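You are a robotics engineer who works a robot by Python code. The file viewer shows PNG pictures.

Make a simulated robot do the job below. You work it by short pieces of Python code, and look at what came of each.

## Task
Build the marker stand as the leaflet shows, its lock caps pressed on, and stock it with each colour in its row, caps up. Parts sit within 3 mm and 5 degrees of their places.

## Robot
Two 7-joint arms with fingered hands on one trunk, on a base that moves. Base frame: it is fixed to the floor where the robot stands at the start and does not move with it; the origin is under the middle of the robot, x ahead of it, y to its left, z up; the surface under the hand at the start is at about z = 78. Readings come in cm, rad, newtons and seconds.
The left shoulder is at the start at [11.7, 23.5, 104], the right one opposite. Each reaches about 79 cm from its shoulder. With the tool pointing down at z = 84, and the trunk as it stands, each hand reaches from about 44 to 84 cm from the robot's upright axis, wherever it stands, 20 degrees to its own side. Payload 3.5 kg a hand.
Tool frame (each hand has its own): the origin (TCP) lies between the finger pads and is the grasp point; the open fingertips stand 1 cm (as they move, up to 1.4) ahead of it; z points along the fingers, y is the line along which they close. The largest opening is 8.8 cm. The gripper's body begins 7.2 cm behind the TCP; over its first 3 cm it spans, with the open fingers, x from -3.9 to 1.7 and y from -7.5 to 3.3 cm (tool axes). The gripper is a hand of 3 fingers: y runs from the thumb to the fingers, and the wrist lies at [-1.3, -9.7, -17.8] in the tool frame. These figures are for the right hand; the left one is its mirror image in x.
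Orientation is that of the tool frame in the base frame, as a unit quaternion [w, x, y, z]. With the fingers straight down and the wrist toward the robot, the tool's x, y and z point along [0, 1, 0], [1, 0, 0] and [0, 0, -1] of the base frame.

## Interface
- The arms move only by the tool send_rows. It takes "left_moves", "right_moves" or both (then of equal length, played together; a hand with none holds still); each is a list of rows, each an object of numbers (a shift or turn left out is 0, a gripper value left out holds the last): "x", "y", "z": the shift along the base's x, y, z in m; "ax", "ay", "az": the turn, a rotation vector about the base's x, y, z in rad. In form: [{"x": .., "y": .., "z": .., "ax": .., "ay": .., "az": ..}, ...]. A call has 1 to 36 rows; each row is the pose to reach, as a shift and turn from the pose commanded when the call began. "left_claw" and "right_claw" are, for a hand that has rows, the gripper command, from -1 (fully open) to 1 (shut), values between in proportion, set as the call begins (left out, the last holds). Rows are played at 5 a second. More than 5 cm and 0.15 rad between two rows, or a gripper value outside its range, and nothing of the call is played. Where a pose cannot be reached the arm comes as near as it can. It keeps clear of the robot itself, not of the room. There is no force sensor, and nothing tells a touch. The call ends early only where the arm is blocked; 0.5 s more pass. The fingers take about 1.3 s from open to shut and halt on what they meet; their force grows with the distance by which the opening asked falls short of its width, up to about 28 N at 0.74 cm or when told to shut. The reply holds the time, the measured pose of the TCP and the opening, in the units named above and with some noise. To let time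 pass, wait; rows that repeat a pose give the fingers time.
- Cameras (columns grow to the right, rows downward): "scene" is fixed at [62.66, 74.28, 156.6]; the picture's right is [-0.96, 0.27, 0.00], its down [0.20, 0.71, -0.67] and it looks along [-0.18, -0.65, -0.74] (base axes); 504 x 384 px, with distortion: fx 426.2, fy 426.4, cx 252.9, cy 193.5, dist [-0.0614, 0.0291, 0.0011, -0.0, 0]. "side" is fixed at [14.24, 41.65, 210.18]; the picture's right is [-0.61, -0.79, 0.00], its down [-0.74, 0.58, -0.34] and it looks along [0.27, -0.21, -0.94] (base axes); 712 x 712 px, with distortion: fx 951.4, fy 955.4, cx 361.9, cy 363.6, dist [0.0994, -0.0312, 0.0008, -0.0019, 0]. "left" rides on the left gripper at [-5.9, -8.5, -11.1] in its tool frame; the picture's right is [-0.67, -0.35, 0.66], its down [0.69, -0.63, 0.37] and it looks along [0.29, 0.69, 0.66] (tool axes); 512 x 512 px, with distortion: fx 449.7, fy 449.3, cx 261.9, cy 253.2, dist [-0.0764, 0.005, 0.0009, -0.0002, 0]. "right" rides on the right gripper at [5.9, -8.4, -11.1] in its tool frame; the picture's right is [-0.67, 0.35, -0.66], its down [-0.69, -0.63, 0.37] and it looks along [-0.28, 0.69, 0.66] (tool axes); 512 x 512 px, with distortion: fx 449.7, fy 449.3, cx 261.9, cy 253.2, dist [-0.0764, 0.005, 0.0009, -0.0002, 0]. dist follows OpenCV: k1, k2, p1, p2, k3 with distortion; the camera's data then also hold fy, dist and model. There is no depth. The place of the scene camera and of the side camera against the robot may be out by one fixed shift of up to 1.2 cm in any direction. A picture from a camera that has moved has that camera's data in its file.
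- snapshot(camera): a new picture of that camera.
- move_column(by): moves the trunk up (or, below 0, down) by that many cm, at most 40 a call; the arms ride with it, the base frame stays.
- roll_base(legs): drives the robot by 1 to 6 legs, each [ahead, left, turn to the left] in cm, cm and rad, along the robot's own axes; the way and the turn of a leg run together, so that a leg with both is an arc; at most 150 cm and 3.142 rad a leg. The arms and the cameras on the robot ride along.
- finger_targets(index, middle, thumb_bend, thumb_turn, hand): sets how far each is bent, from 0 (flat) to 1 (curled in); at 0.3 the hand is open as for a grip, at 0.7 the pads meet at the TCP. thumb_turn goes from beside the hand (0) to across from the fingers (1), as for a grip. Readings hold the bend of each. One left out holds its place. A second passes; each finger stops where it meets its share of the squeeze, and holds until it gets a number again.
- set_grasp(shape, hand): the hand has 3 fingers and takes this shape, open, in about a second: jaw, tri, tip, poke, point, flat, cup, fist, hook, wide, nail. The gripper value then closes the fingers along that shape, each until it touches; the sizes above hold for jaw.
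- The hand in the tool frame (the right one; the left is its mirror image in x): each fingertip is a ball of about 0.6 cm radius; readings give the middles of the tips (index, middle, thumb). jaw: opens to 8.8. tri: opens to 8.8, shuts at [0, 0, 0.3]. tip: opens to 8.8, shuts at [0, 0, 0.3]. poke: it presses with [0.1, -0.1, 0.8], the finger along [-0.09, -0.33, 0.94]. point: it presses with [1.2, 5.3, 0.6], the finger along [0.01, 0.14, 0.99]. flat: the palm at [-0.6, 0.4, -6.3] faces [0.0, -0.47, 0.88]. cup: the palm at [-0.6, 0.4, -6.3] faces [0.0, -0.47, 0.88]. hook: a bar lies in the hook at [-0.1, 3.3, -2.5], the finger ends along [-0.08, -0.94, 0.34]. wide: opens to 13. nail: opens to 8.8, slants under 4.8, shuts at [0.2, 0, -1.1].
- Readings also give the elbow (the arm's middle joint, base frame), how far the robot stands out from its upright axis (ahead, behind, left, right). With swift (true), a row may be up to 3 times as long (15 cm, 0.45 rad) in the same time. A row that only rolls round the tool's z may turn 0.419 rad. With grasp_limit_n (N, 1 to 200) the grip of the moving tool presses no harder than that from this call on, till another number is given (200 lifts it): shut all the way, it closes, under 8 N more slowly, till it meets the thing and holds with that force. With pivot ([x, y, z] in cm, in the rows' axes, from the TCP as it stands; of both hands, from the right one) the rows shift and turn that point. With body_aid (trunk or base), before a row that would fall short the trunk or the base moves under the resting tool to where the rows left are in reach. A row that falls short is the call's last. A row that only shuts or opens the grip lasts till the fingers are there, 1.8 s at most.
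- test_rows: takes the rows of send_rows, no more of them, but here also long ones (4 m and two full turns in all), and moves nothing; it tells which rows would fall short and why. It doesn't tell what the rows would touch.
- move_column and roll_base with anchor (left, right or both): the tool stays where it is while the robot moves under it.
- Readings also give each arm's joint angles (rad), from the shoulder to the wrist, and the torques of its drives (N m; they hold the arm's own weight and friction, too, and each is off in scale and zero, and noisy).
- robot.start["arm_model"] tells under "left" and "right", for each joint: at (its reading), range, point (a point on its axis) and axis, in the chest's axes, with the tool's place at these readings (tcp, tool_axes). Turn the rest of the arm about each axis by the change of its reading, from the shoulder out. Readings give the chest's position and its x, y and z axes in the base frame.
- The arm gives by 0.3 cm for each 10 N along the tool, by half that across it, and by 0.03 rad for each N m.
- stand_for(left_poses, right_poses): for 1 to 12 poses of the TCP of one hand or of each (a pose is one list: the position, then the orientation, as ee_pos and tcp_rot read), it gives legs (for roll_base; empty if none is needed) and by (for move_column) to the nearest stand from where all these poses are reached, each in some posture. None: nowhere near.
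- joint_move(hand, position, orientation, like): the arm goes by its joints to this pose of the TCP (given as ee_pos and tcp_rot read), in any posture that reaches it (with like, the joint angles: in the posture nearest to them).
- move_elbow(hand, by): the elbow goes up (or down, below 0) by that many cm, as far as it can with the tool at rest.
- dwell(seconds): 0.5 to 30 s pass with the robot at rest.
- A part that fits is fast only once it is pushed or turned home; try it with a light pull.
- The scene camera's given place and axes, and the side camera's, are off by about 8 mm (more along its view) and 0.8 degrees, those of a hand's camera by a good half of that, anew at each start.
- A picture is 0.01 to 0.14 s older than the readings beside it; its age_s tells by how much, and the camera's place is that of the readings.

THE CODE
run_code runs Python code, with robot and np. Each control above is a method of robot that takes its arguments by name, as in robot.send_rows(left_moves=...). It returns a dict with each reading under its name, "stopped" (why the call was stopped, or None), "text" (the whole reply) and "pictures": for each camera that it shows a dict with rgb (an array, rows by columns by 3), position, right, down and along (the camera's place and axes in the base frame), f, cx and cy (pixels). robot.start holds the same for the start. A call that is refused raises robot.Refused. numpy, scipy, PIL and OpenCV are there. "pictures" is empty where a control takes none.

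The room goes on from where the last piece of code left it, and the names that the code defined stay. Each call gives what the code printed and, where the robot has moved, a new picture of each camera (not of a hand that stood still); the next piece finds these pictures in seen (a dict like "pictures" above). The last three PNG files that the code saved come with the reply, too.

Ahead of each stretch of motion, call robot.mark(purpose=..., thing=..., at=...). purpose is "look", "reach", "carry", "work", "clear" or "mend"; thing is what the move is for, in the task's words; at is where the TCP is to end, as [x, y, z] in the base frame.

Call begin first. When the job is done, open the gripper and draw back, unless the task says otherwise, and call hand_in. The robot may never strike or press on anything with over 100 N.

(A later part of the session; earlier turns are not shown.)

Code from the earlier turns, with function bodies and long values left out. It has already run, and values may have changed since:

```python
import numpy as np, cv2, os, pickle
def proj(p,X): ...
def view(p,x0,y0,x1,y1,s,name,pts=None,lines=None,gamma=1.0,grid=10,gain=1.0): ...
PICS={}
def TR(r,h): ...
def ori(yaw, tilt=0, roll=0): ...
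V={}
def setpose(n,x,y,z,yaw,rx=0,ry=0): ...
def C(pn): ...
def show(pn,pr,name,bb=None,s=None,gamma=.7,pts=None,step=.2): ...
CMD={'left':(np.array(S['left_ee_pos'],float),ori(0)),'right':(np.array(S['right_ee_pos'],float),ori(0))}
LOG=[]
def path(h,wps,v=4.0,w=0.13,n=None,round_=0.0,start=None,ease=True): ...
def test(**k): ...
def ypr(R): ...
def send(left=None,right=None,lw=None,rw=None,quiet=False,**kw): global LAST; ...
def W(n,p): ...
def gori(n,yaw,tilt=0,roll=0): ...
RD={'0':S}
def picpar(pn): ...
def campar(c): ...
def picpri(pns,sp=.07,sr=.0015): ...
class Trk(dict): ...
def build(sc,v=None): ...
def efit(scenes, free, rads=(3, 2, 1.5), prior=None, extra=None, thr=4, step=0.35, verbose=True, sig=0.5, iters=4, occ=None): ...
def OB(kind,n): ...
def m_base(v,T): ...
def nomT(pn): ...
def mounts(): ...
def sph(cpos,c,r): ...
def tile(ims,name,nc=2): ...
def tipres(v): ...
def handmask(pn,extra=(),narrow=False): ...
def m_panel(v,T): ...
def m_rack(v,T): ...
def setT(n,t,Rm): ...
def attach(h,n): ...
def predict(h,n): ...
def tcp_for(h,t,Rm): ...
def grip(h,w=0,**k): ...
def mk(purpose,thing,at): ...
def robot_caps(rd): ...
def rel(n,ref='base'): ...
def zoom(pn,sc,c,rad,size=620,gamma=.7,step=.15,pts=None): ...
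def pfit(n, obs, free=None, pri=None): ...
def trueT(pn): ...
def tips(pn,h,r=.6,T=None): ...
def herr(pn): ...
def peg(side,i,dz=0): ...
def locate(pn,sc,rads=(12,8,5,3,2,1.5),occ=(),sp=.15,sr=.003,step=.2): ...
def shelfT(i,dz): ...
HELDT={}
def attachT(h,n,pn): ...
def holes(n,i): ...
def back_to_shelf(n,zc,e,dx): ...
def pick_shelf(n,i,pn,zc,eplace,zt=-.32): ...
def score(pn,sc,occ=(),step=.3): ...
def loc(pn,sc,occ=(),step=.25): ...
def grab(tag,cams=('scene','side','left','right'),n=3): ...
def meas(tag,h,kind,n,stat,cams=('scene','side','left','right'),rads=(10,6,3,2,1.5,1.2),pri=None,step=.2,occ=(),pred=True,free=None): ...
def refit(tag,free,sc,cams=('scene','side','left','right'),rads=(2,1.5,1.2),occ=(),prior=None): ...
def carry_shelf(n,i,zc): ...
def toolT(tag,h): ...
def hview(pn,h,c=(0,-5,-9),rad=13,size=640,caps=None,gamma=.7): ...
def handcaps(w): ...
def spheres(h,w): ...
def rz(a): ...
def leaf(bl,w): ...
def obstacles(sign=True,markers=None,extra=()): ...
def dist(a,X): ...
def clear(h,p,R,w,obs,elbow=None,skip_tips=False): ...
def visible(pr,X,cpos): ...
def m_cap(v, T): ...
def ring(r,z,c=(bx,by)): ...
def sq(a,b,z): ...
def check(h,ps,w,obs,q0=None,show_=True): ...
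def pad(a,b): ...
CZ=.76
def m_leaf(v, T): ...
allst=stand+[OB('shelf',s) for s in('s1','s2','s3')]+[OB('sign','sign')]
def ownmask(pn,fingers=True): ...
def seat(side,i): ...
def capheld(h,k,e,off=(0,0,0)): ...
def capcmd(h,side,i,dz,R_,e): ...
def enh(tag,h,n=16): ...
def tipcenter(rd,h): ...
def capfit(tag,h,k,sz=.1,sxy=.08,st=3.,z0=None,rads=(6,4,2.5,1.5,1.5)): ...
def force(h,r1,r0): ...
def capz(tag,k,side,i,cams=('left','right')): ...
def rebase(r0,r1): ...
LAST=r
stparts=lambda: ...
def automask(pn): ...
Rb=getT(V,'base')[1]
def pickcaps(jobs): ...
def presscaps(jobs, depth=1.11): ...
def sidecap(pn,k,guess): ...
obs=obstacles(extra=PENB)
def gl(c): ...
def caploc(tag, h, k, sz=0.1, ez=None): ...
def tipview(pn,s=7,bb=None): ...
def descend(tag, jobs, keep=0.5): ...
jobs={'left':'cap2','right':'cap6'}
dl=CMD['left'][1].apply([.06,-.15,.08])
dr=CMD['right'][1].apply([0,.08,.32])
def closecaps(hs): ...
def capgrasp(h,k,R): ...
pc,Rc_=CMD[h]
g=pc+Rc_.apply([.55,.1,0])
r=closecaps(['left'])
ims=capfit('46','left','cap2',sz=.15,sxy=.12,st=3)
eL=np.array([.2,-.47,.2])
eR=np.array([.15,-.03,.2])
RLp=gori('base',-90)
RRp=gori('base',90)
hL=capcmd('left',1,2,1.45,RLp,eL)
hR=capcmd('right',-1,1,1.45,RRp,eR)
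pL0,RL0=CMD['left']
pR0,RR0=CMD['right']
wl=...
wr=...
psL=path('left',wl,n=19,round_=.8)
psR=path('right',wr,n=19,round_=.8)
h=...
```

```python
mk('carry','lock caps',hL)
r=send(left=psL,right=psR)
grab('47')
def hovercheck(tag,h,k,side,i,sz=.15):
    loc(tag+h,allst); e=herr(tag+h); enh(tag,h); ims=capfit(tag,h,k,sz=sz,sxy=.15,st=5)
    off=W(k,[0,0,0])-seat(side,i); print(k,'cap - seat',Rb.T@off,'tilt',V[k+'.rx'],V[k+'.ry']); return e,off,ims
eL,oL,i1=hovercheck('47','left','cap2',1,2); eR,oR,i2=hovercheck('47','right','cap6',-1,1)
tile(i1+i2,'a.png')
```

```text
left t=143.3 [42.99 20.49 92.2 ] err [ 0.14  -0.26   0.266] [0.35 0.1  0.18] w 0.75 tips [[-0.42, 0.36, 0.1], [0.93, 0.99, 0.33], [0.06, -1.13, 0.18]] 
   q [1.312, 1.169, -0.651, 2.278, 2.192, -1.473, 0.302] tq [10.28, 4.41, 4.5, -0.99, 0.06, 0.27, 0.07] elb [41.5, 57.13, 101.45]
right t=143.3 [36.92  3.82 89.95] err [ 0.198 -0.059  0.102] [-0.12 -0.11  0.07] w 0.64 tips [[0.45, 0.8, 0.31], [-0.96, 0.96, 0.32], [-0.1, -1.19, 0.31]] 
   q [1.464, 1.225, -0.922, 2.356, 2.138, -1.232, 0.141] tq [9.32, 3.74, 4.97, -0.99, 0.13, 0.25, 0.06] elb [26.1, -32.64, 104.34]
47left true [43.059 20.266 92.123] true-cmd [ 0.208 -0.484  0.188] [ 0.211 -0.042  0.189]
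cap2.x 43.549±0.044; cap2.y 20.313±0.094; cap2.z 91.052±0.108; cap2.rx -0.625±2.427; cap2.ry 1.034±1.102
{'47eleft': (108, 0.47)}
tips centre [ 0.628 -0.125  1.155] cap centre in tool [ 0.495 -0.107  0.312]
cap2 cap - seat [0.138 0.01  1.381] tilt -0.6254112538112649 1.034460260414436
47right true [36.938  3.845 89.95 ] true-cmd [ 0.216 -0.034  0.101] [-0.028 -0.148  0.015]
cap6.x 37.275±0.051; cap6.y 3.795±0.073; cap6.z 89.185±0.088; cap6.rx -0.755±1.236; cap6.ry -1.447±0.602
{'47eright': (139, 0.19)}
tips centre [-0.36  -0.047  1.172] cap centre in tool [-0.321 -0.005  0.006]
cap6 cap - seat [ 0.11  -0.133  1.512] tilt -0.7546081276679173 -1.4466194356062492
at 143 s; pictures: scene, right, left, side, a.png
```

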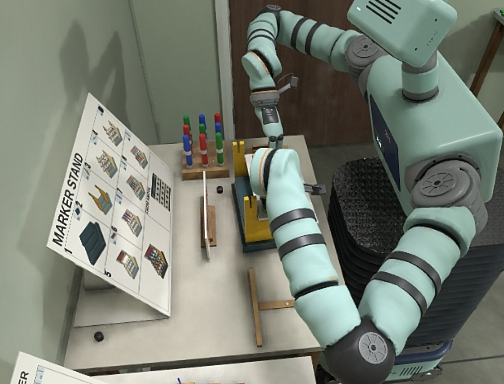

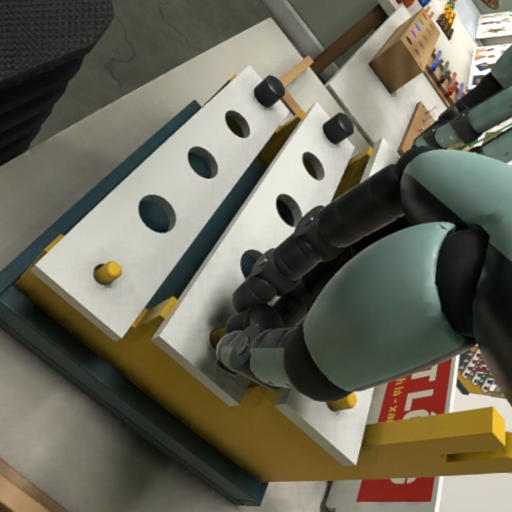

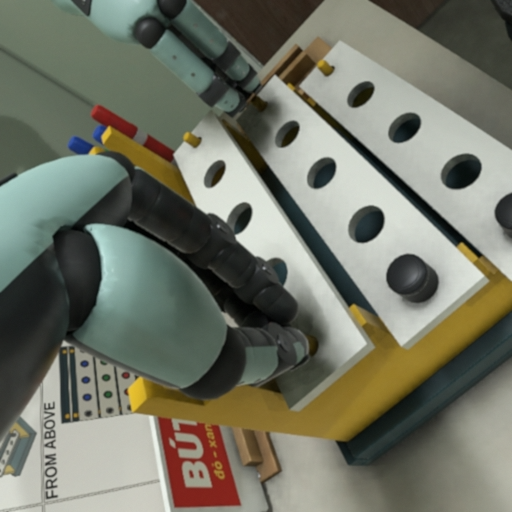

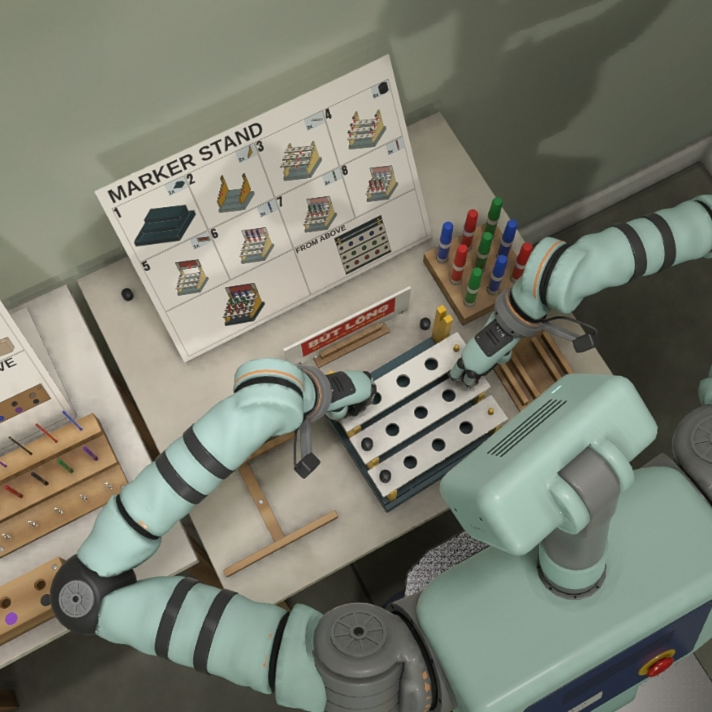

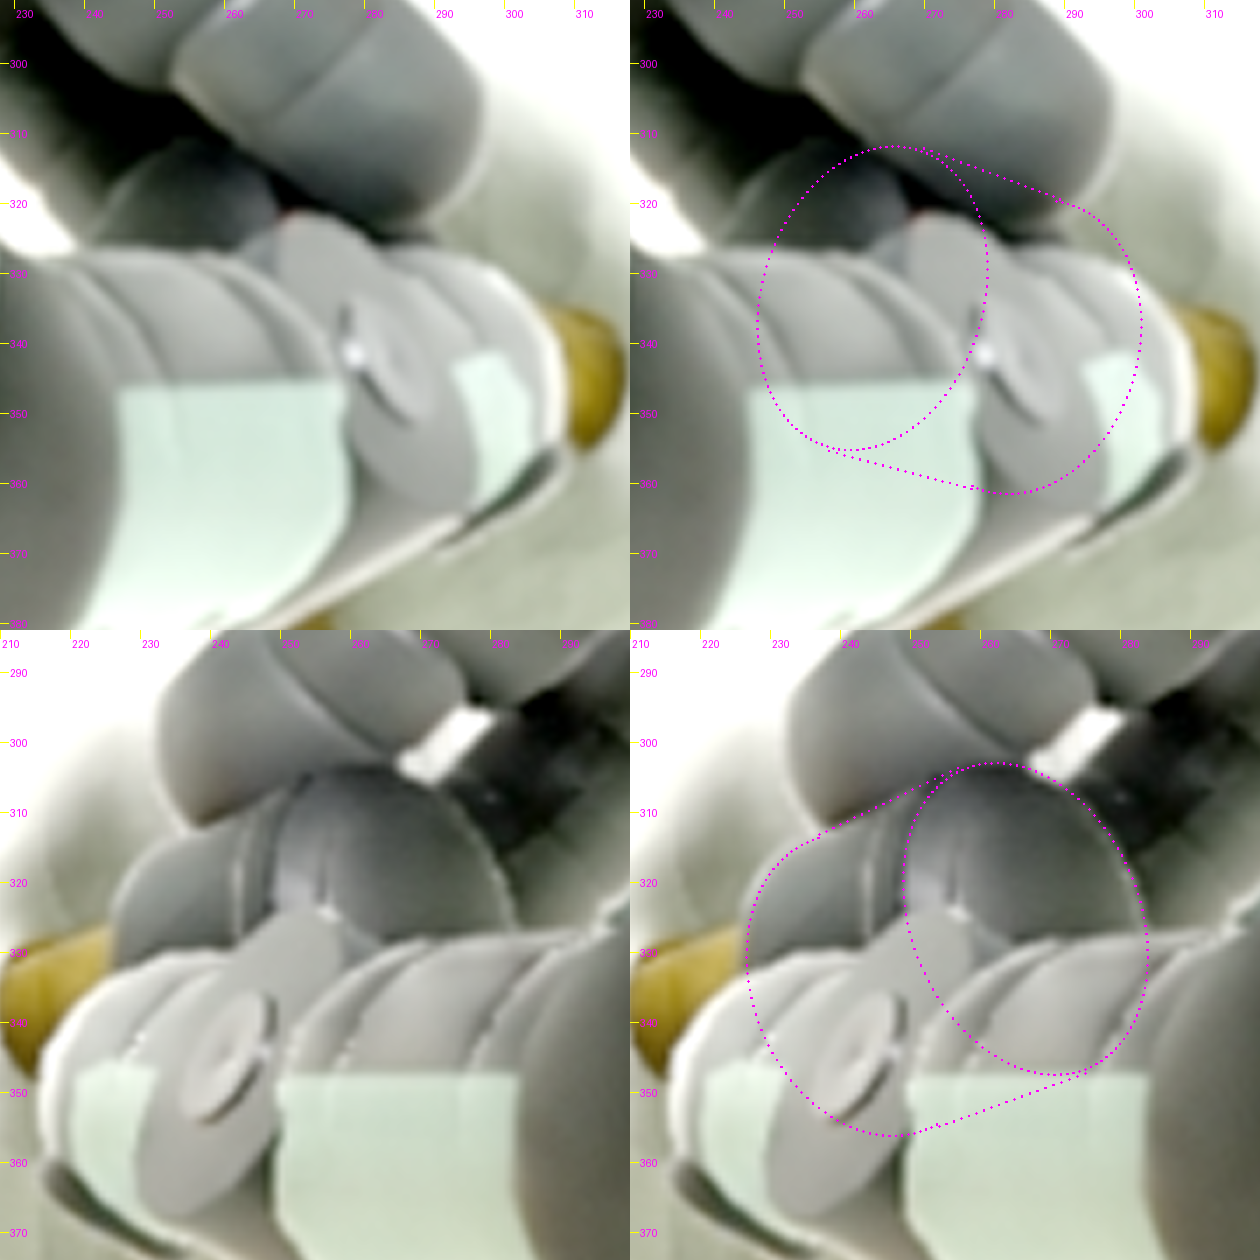

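```python
pe='47eleft'; k='cap2'; t,Rt=trueT('47left')
def captool(c,rx=0,ry=0): setpose(k,*(t+Rt@np.array(c)-[0,0,CZ]),0,rx,ry)
captool([.65,-.08,.05])
for c in ([.65,-.08,.05],): print(proj(C(pe),W(k,[0,0,1.2])))
ims=[]
bb=[230,295,310,375]; a_=PICS[pe][1]
ims.append(view(a_,*bb,8,None,gamma=.6)); ims.append(show(pe,build([OB('cap',k)]),None,bb=bb,s=8,gamma=.6,step=.06))
u=proj(C('47eright'),W(k,[0,0,.6])).astype(int); bb=[u[0]-35,u[1]-35,u[0]+35,u[1]+35]
ims+=[view(PICS['47eright'][1],*bb,9,None),show('47eright',build([OB('cap',k)]+allst),None,bb=bb,s=9,gamma=1,step=.06)]
ims+=[zoom('47side',[OB('cap',k)]+allst,W(k,[0,0,.6]),4),zoom('47scene',[OB('cap',k)]+allst,W(k,[0,0,.6]),5)]
tile(ims,'a.png'); print(robot.snapshot(camera='left')['left_fingertips'])
```

```text
[254.058 333.561]
Traceback (most recent call last):
  File "code97", line 11, in <module>
    tile(ims,'a.png'); print(robot.snapshot(camera='left')['left_fingertips'])
                             ~~~~~~~~~~~~~~~~~~~~~~~~~~~~~^^^^^^^^^^^^^^^^^^^
KeyError: 'left_fingertips'
at 143 s; pictures: a.png
```

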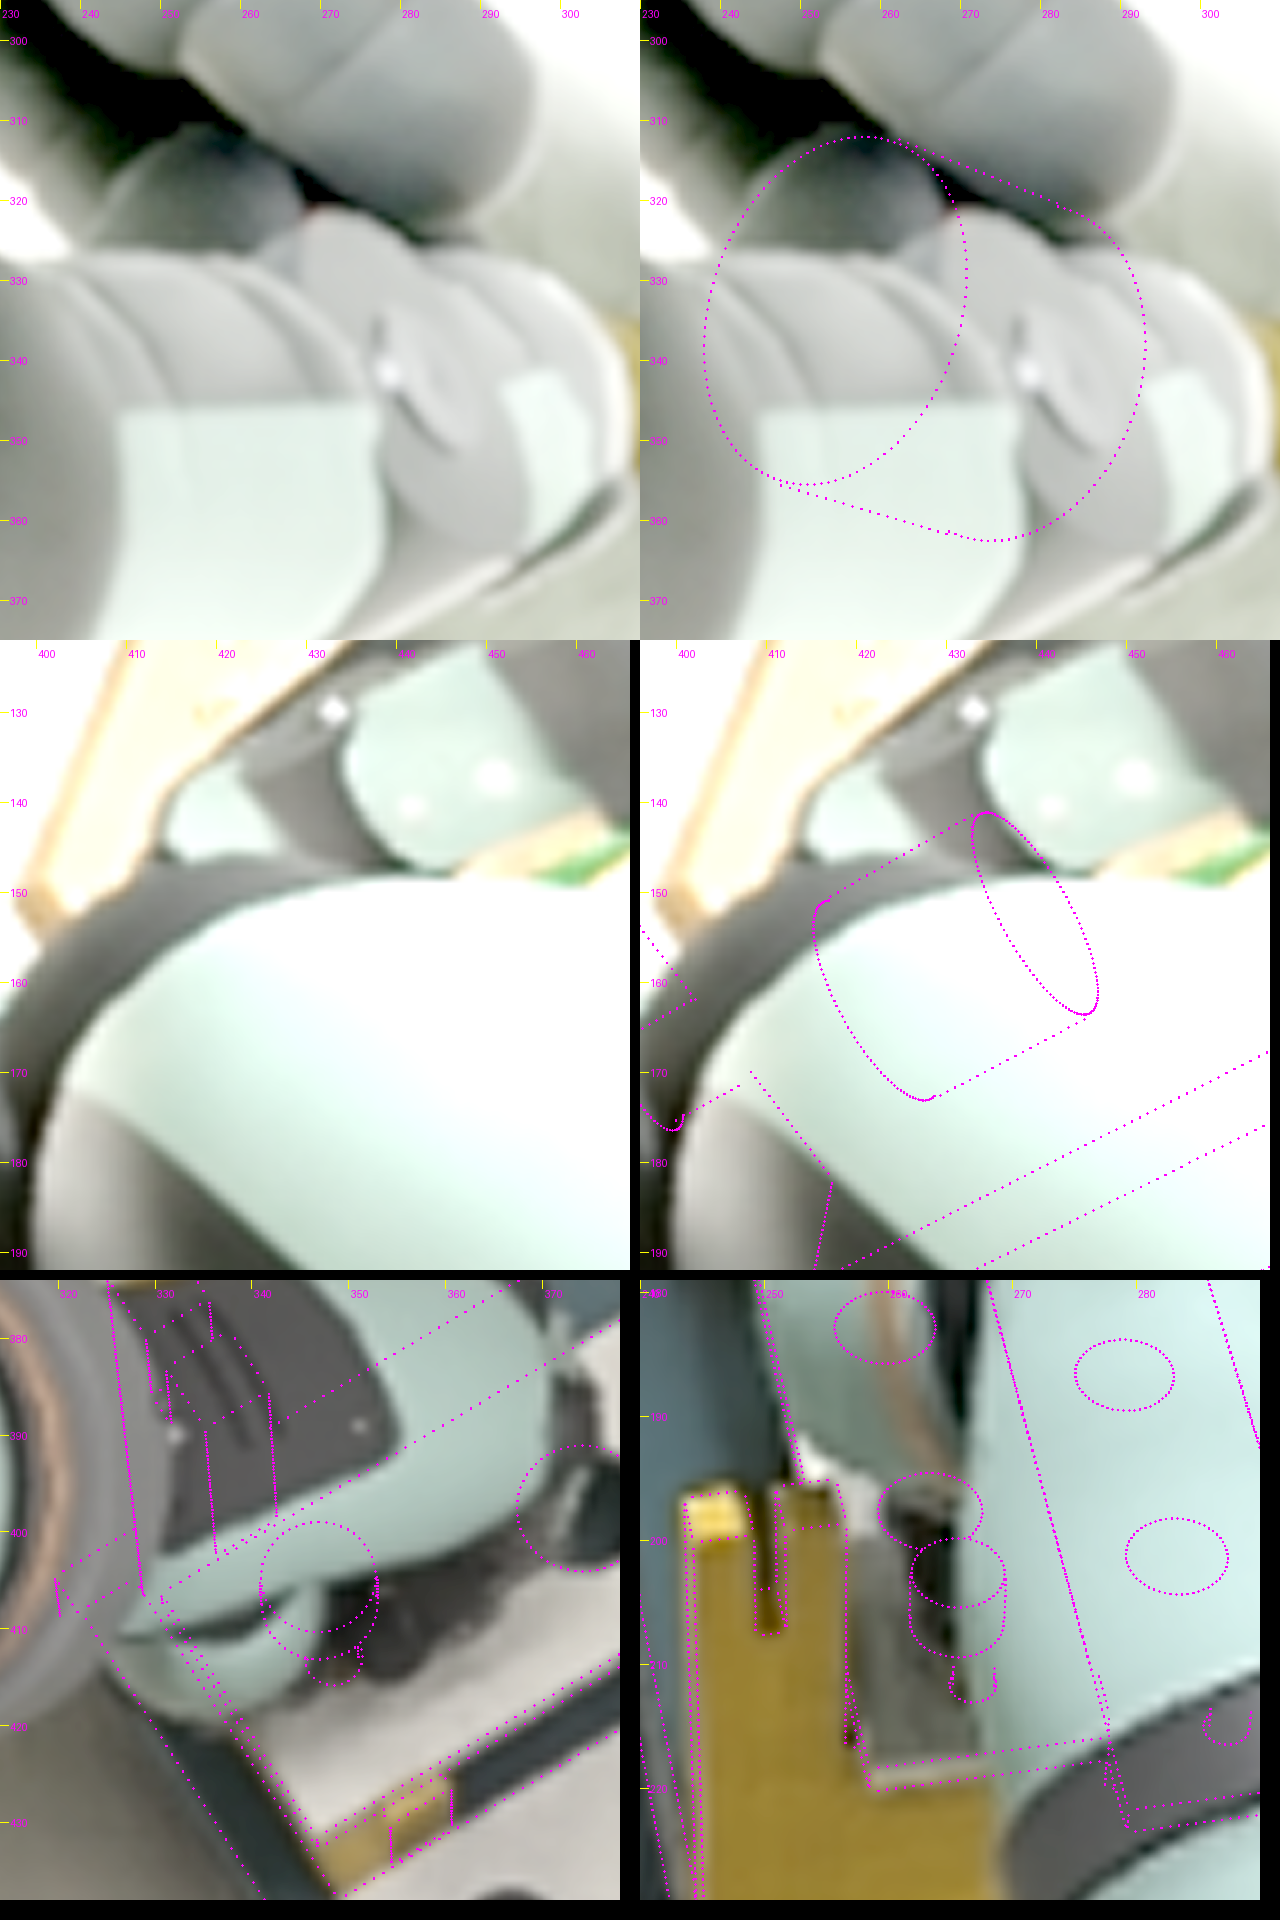

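```python
a_=np.mean([robot.snapshot(camera='left')['pictures']['left']['rgb'].astype(np.float32) for i in range(30)],0)
g_=a_.mean(2); print(g_[305:330:2,238:290:3].round(0))
im=np.clip((np.log(g_+3)-np.log(6))*110,0,255).astype(np.uint8); im=np.dstack([im]*3)
b_=PICS['46eleft'][1]['rgb']
tile([view(im,232,298,312,348,14,None,grid=5),view(b_,232,298,312,348,14,None,grid=5)],'a.png',1)
```

```text
[[ 3.  2.  2.  2.  2.  3. 30. 26. 27. 29. 26. 28. 32. 32. 36. 39. 40. 39.]
 [ 4.  3.  3.  2.  1.  1.  7. 25. 22. 23. 25. 29. 28. 29. 31. 33. 34. 35.]
 [ 7.  4.  3.  2.  2.  2.  1. 14. 22. 21. 25. 27. 26. 26. 27. 28. 28. 30.]
 [ 8.  6.  3.  3.  2.  6.  5.  4. 16. 18. 21. 23. 24. 23. 23. 24. 25. 27.]
 [14.  6.  4.  3.  7.  7.  5.  5.  6. 13. 17. 17. 18. 20. 21. 22. 23. 26.]
 [18.  9.  5.  9.  9.  7.  6.  6.  8.  7. 11. 13. 14. 16. 17. 19. 21. 24.]
 [24. 14. 10. 17.  9.  8.  8.  9. 11. 12.  3.  9. 11. 13. 14. 14. 18. 24.]
 [30. 19. 22. 16. 12. 10. 10. 11. 15. 18.  4.  3.  8. 10. 11. 11. 13. 24.]
 [35. 26. 24. 16. 13. 12. 11. 13. 17. 22. 11. 14.  7.  7.  9.  9. 14. 32.]
 [43. 34. 24. 17. 14. 12. 11. 13. 17. 22. 32. 53. 45. 24.  6. 12. 21. 39.]
 [82. 35. 22. 18. 14. 13. 12. 13. 17. 35. 45. 54. 55. 55. 26.  7. 17. 25.]
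 [79. 51. 53. 52. 43. 33. 31. 27. 32. 40. 47. 54. 55. 57. 55. 31. 44. 55.]
 [51. 48. 60. 65. 66. 65. 54. 58. 61. 39. 48. 55. 56. 56. 59. 51. 47. 57.]]
at 143 s; pictures: a.png
```

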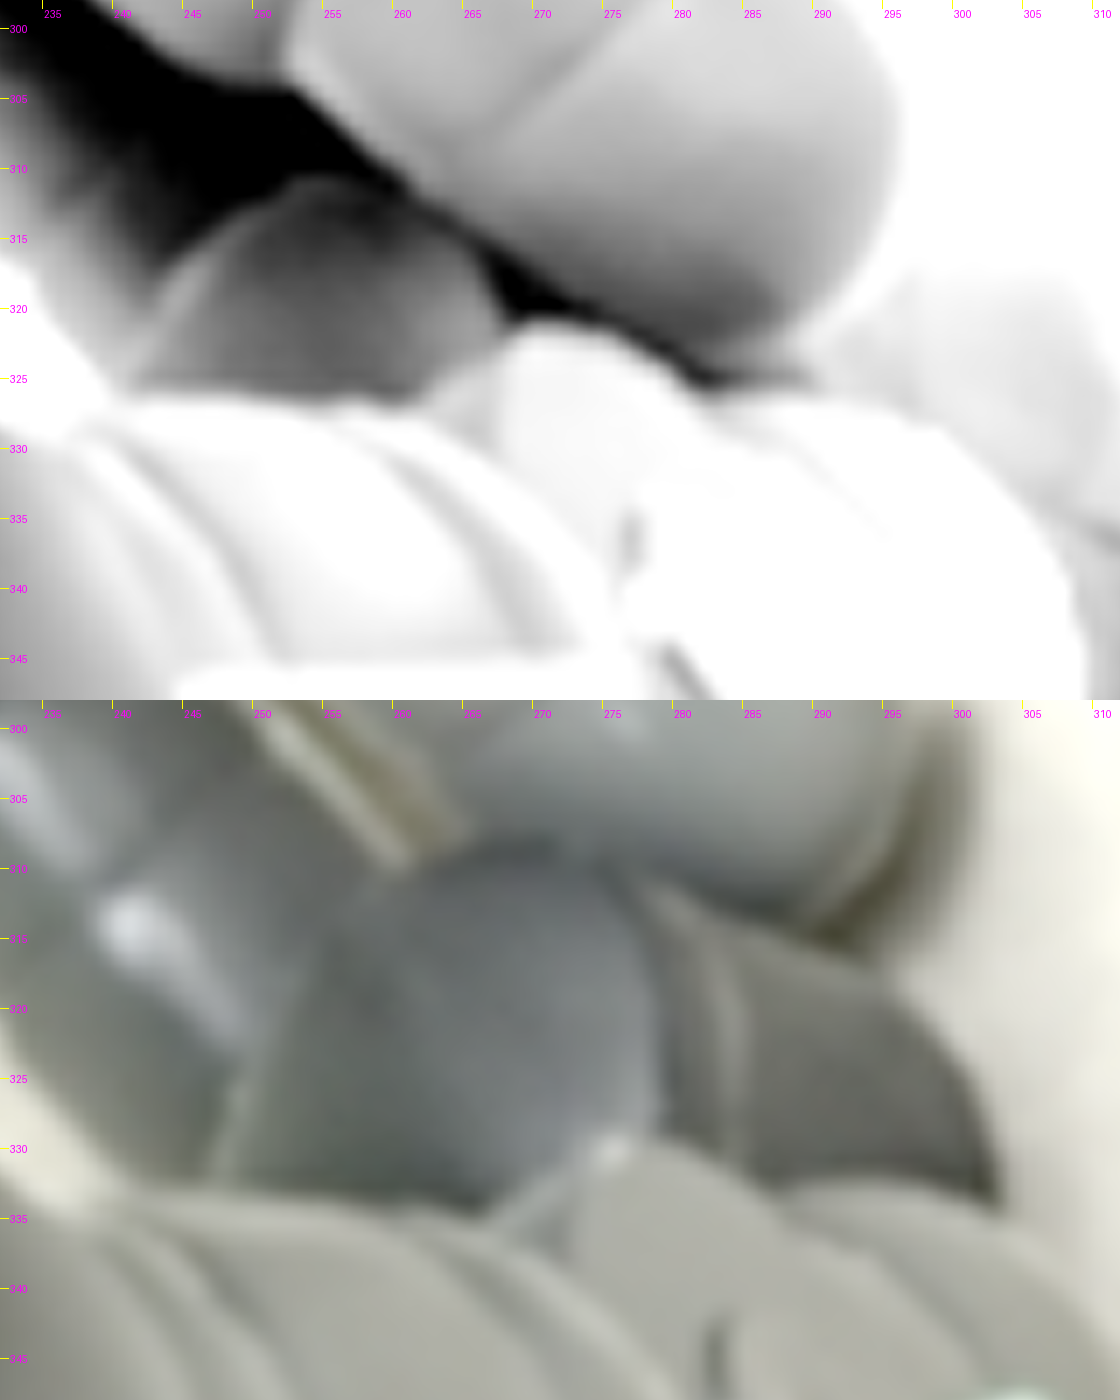

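```python
k='cap2'; captool([.54,-.07,-.12]); attachT('left',k,'47left'); oL=W(k,[0,0,0])-seat(1,2); print(oL,oR)
oR=oR+np.array([-.02,.03,-.05])
pL0,RL0=CMD['left']; pR0,RR0=CMD['right']
mk('carry','lock caps',pL0-oL)
def low(p,R_,o,dz): return [(p-[o[0],o[1],.15],R_),(p-[o[0],o[1],(o[2]-dz)*.6],R_),(p-o+[0,0,dz],R_)]
r=send(left=low(pL0,RL0,oL,.55),right=low(pR0,RR0,oR,.45))
print(force('left',r,RD['47']),force('right',r,RD['47']))
grab('48',('left','right'),n=2); ims=[]
for h,k,sd,i in(('left','cap2',1,2),('right','cap6',-1,1)):
    loc('48'+h,allst); herr('48'+h); enh('48',h,8); setpose(k,*(seat(sd,i)+[0,0,.5]),0); pe='48e'+h
    u=proj(C(pe),W(k,[0,0,.6])).astype(int); bb=[u[0]-45,u[1]-45,u[0]+45,u[1]+45]
    ims+=[view(PICS[pe][1],*bb,7,None),show(pe,build([OB('cap',k)]),None,bb=bb,s=7,gamma=1,step=.06)]
tile(ims,'a.png')
```

```text
[ 0.192 -0.04   1.813] [ 0.095 -0.144  1.512]
left t=144.5 [42.9  20.6  90.95] err [ 0.242 -0.19   0.278] [0.35 0.1  0.18] w 0.75 tips [[-0.49, 0.3, 0.18], [0.93, 0.99, 0.33], [0.06, -1.13, 0.18]] 
   q [1.278, 1.166, -0.658, 2.292, 2.152, -1.456, 0.291] tq [9.69, 4.9, 4.29, -0.76, -0.02, 0.33, 0.0] elb [41.5, 57.1, 100.63]
right t=144.5 [36.81  4.05 88.87] err [0.163 0.057 0.034] [-0.01 -0.11  0.07] w 0.64 tips [[0.45, 0.8, 0.31], [-0.96, 0.96, 0.32], [-0.1, -1.19, 0.31]] 
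   q [1.443, 1.215, -0.934, 2.363, 2.096, -1.218, 0.143] tq [9.7, 3.76, 5.27, -0.89, 0.13, 0.29, 0.07] elb [26.32, -32.38, 103.84]
[-0.2  0.6  0.9] [ 0.1  0.3 -1. ]
48left true [42.891 20.312 90.945] true-cmd [ 0.233 -0.477  0.273] [ 0.3   -0.015  0.236]
48right true [36.892  3.998 88.927] true-cmd [0.245 0.005 0.09 ] [-0.012 -0.171  0.048]
at 145 s; pictures: scene, right, left, side, a.png
```

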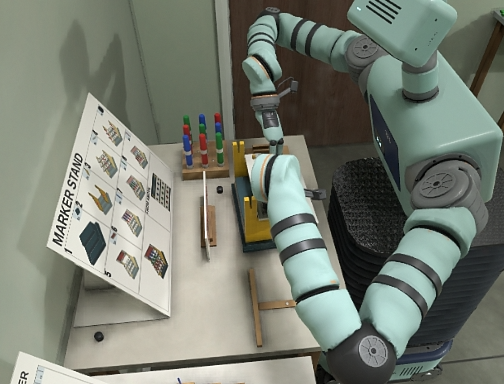

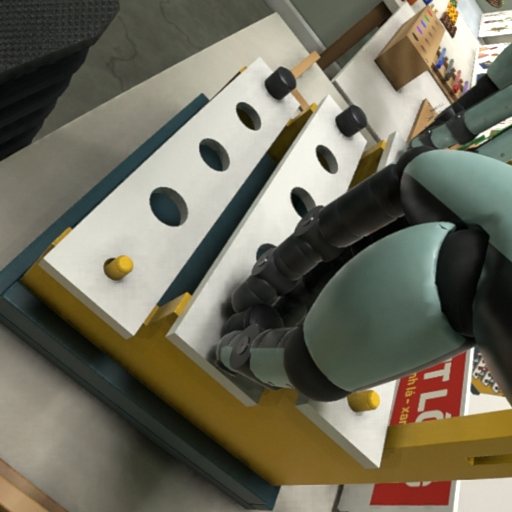

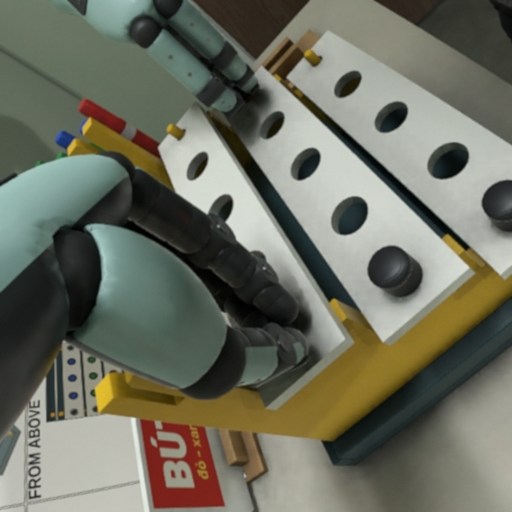

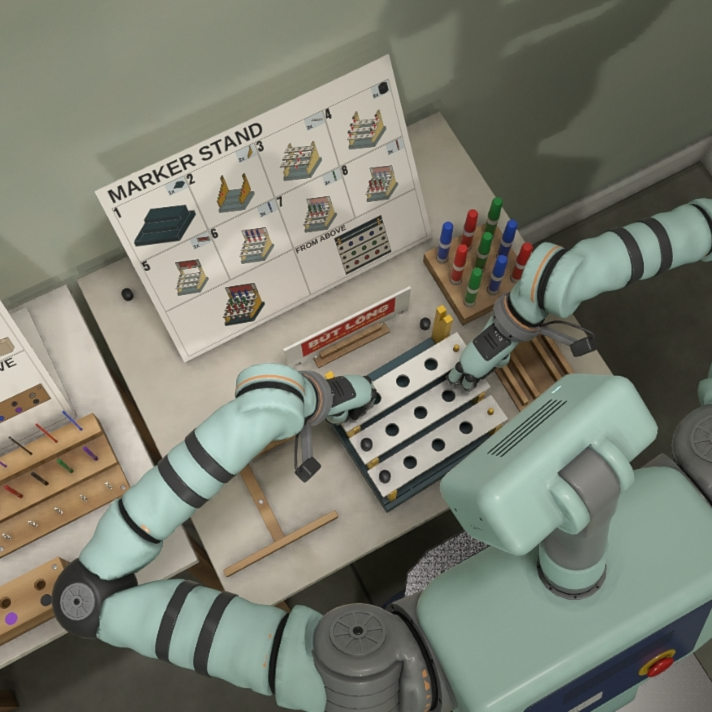

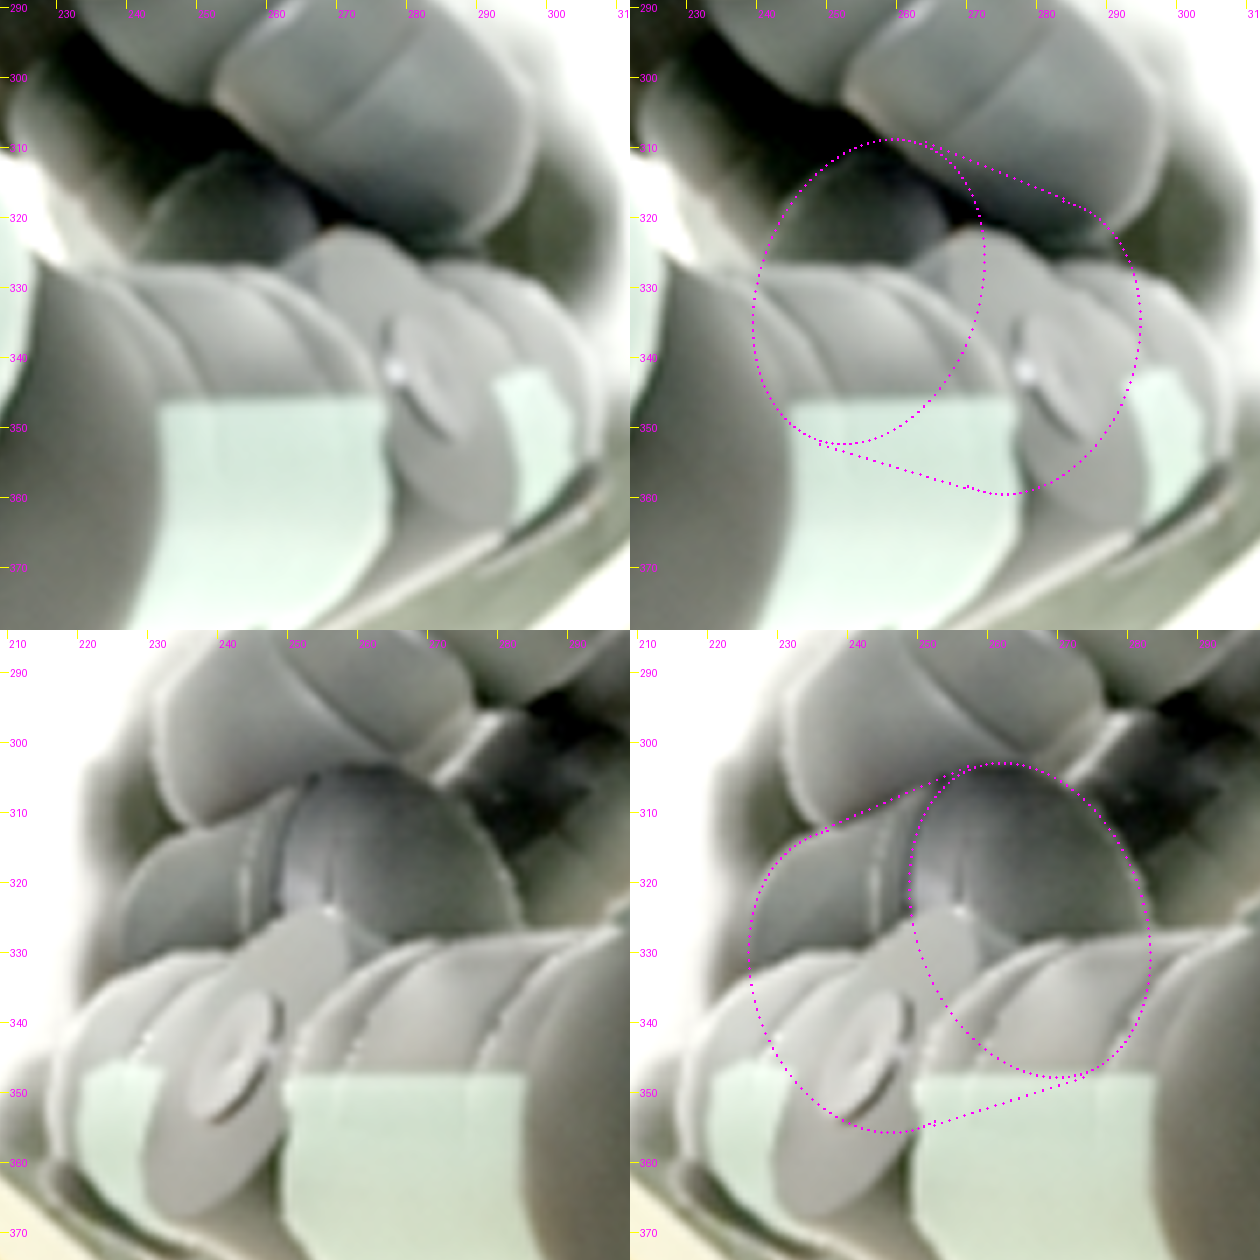

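```python
r=send(left=[(CMD['left'][0]-[.04,0,.35],CMD['left'][1])],right=[(CMD['right'][0]-[0,0,.38],CMD['right'][1])],quiet=True)
print(force('left',r,RD['47']),force('right',r,RD['47']))
eL=np.array([.23,-.477,.25]); eR=np.array([.245,.0,.09])
r0,r=presscaps({'left':(1,2,eL),'right':(-1,1,eR)},depth=1.15)
grab('49',('left','right'),n=2)
tile([view(C('49left'),170,40,400,430,2.5,None,gamma=.6,grid=50),view(C('49right'),170,40,460,430,2.5,None,gamma=.6,grid=50)],'a.png')
```

```text
[0.4 0.7 1.4] [ 0.5  1.  -1.4]
left t=150.8 [43.22 20.6  91.05] err [ 0.224 -0.346  0.479] [ 0.34 -0.02  0.18] w 0.01 tips [[-0.44, -0.91, -0.3], [0.89, -0.92, -0.42], [0.19, 1.48, -0.62]] 
   q [1.279, 1.169, -0.66, 2.281, 2.157, -1.456, 0.278] tq [7.59, 3.94, 2.34, -0.34, 0.07, -0.14, 0.02] elb [41.57, 57.23, 100.55]
right t=150.8 [36.95  3.95 88.95] err [0.227 0.119 0.217] [-0.01 -0.23  0.07] w 0.0 tips [[0.44, -0.78, -0.32], [-0.89, -0.87, -0.31], [-0.12, 1.83, -0.84]] 
   q [1.44, 1.215, -0.934, 2.356, 2.1, -1.22, 0.134] tq [8.59, 3.87, 3.92, -0.15, 0.15, 0.08, 0.13] elb [26.28, -32.09, 103.92]
left w0 0.01 [[-0.56, 0.18, 0.25], [0.79, 0.18, 0.22], [0.21, -0.35, 0.17]] force [1.  0.9 7.1]
right w0 0.0 [[0.53, 0.55, 0.33], [-0.89, 0.26, 0.39], [0.06, -0.32, 0.32]] force [ 0.8 -0.9  4.1]
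at 152 s; pictures: scene, right, left, side, a.png
```

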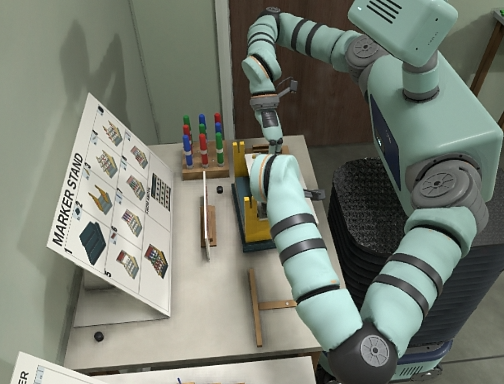

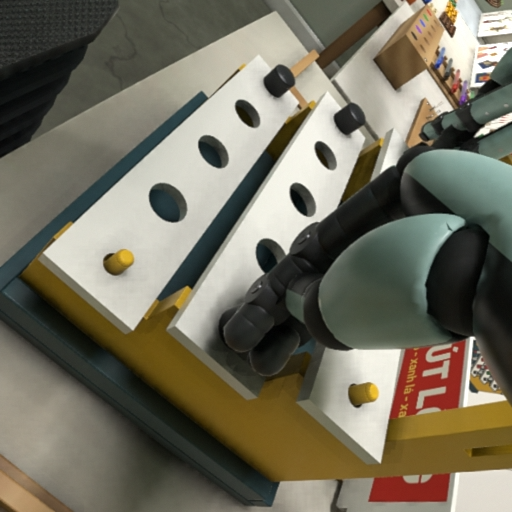

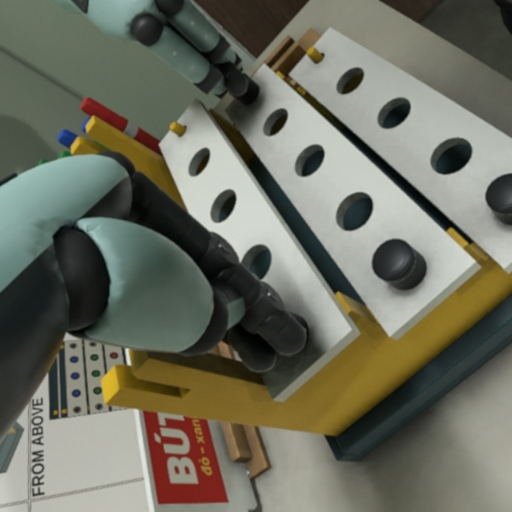

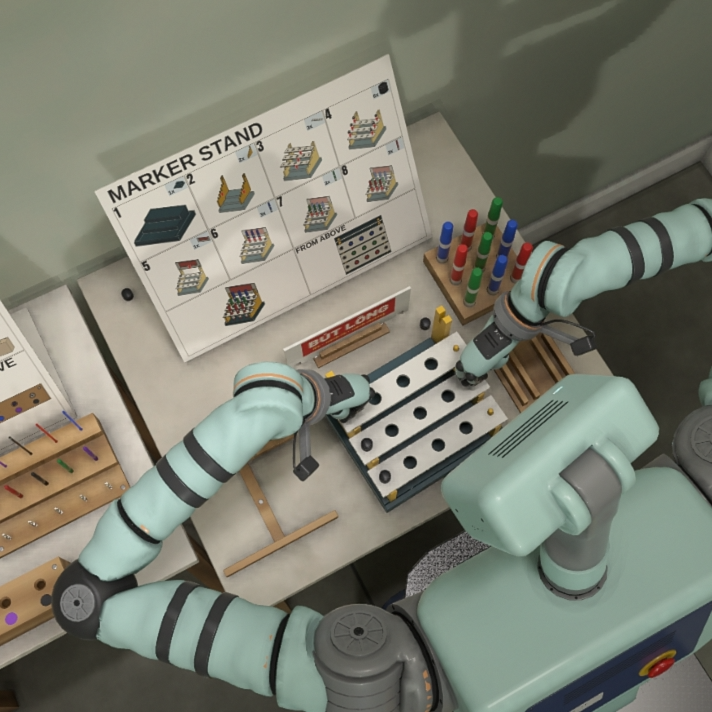

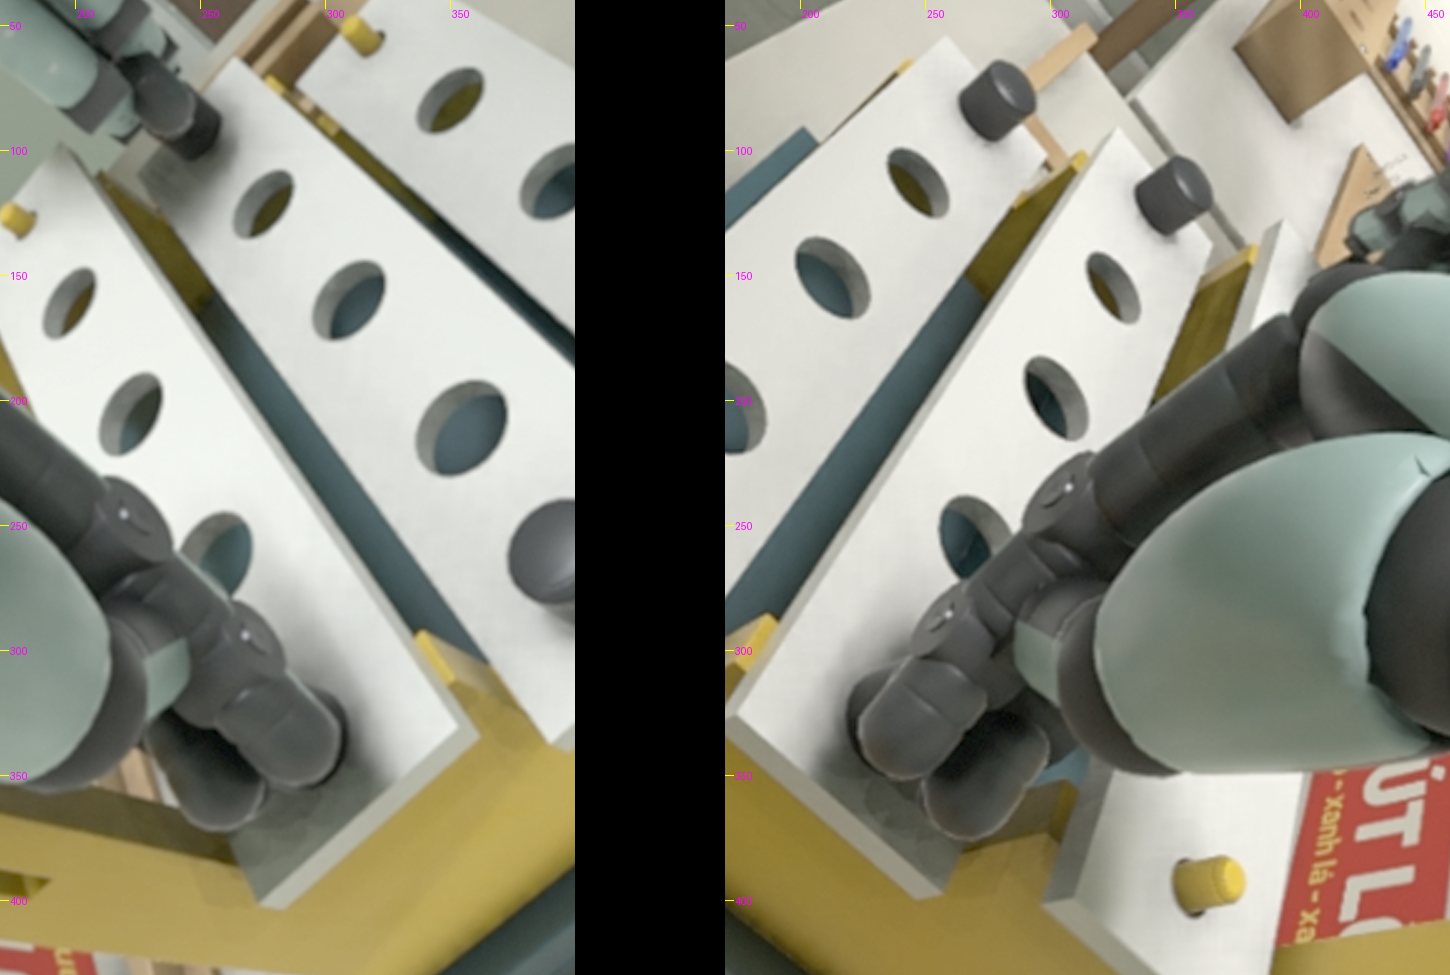

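```python
pL0,RL0=CMD['left']; pR0,RR0=CMD['right']
mk('clear','lock caps',pR0+[0,0,3.5])
r=send(left=path('left',[(pL0+[-.3,0,3.5],RL0,1.5)],n=3),right=path('right',[(pR0+[-.3,0,3.5],RR0,1.5)],n=3),grasp_limit_n=200,quiet=True)
mk('mend','lock cap',pR0)
r=robot.set_grasp(shape='poke',hand='right'); LAST=r; LOG.append(r); print(r['text'][:1500])
grab('50')
for h in('left','right'): loc('50'+h,allst); herr('50'+h)
capz('50','cap6',-1,1); capz('50','cap2',1,2,('left',)); capz('50','cap3',1,1)
tile([zoom('50left',[OB('cap','cap2')],W('cap2',[0,0,.6]),2.5),zoom('50right',[OB('cap','cap6')],W('cap6',[0,0,.6]),2.5),zoom('50left',[OB('cap','cap6')],W('cap6',[0,0,.6]),5),zoom('50left',[OB('cap','cap3')],W('cap3',[0,0,.6]),2.5)],'a.png')
```

```text
time: 154.8
left_ee_pos: [42.83, 20.73, 94.27]
left_tcp_rot: [-0.003, 0.999, -0.053, -0.001]
left_grip_width: 0.01
left_shape: jaw
left_bend: [0.73, 0.75, 0.73, 1.0]
left_fingertips: [[-0.46, -0.61, 0.13], [0.8, -0.7, -0.18], [0.22, 1.69, -0.56]]
left_joint angles: [1.358, 1.185, -0.625, 2.272, 2.26, -1.504, 0.33]
left_joint torques: [10.08, 4.01, 4.2, -1.28, 0.07, 0.28, 0.04]
left_elbow: [41.7, 57.11, 102.58]
right_ee_pos: [36.68, 3.85, 92.18]
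right_tcp_rot: [0.001, 0.054, 0.999, 0.0]
right_grip_width: 0.0
right_shape: poke
right_bend: [0.72, 0.88, 1.0, 1.0]
right_fingertips: [[0.6, -0.1, 0.17], [-0.88, -0.25, -3.29], [0.76, 2.03, -3.8]]
right_joint angles: [1.522, 1.244, -0.895, 2.354, 2.218, -1.257, 0.161]
right_joint torques: [9.62, 3.89, 4.99, -1.25, 0.07, 0.29, 0.12]
right_elbow: [26.01, -32.17, 105.94]
trunk travel left (down, up): [-12.5, 32.9]
robot x, y, heading: [1.66, 18.06, -0.177]
stands out: [45.7, 25.0, 52.5, 51.8]
chest position: [7.63, 16.85, 103.77]
chest axes: [[0.9439, -0.1678, -0.2845], [0.1751, 0.9846, 0.0], [0.2801, -0.0498, 0.9587]]
50left true [42.887 20.461 94.247] true-cmd [ 0.191 -0.486  0.176] [ 0.474  0.222 -0.004]
50right true [36.707  3.81  92.23 ] true-cmd [ 0.284 -0.021 -0.003] [ 0.058 -0.097 -0.015]
50 cap6 cap-seat [-0.01   0.091  0.057]
50 cap2 cap-seat [-0.033 -0.064  0.221]
50 cap3 cap-seat [ 0.022 -0.075  0.082]
at 157 s; pictures: scene, right, left, side, a.png
```

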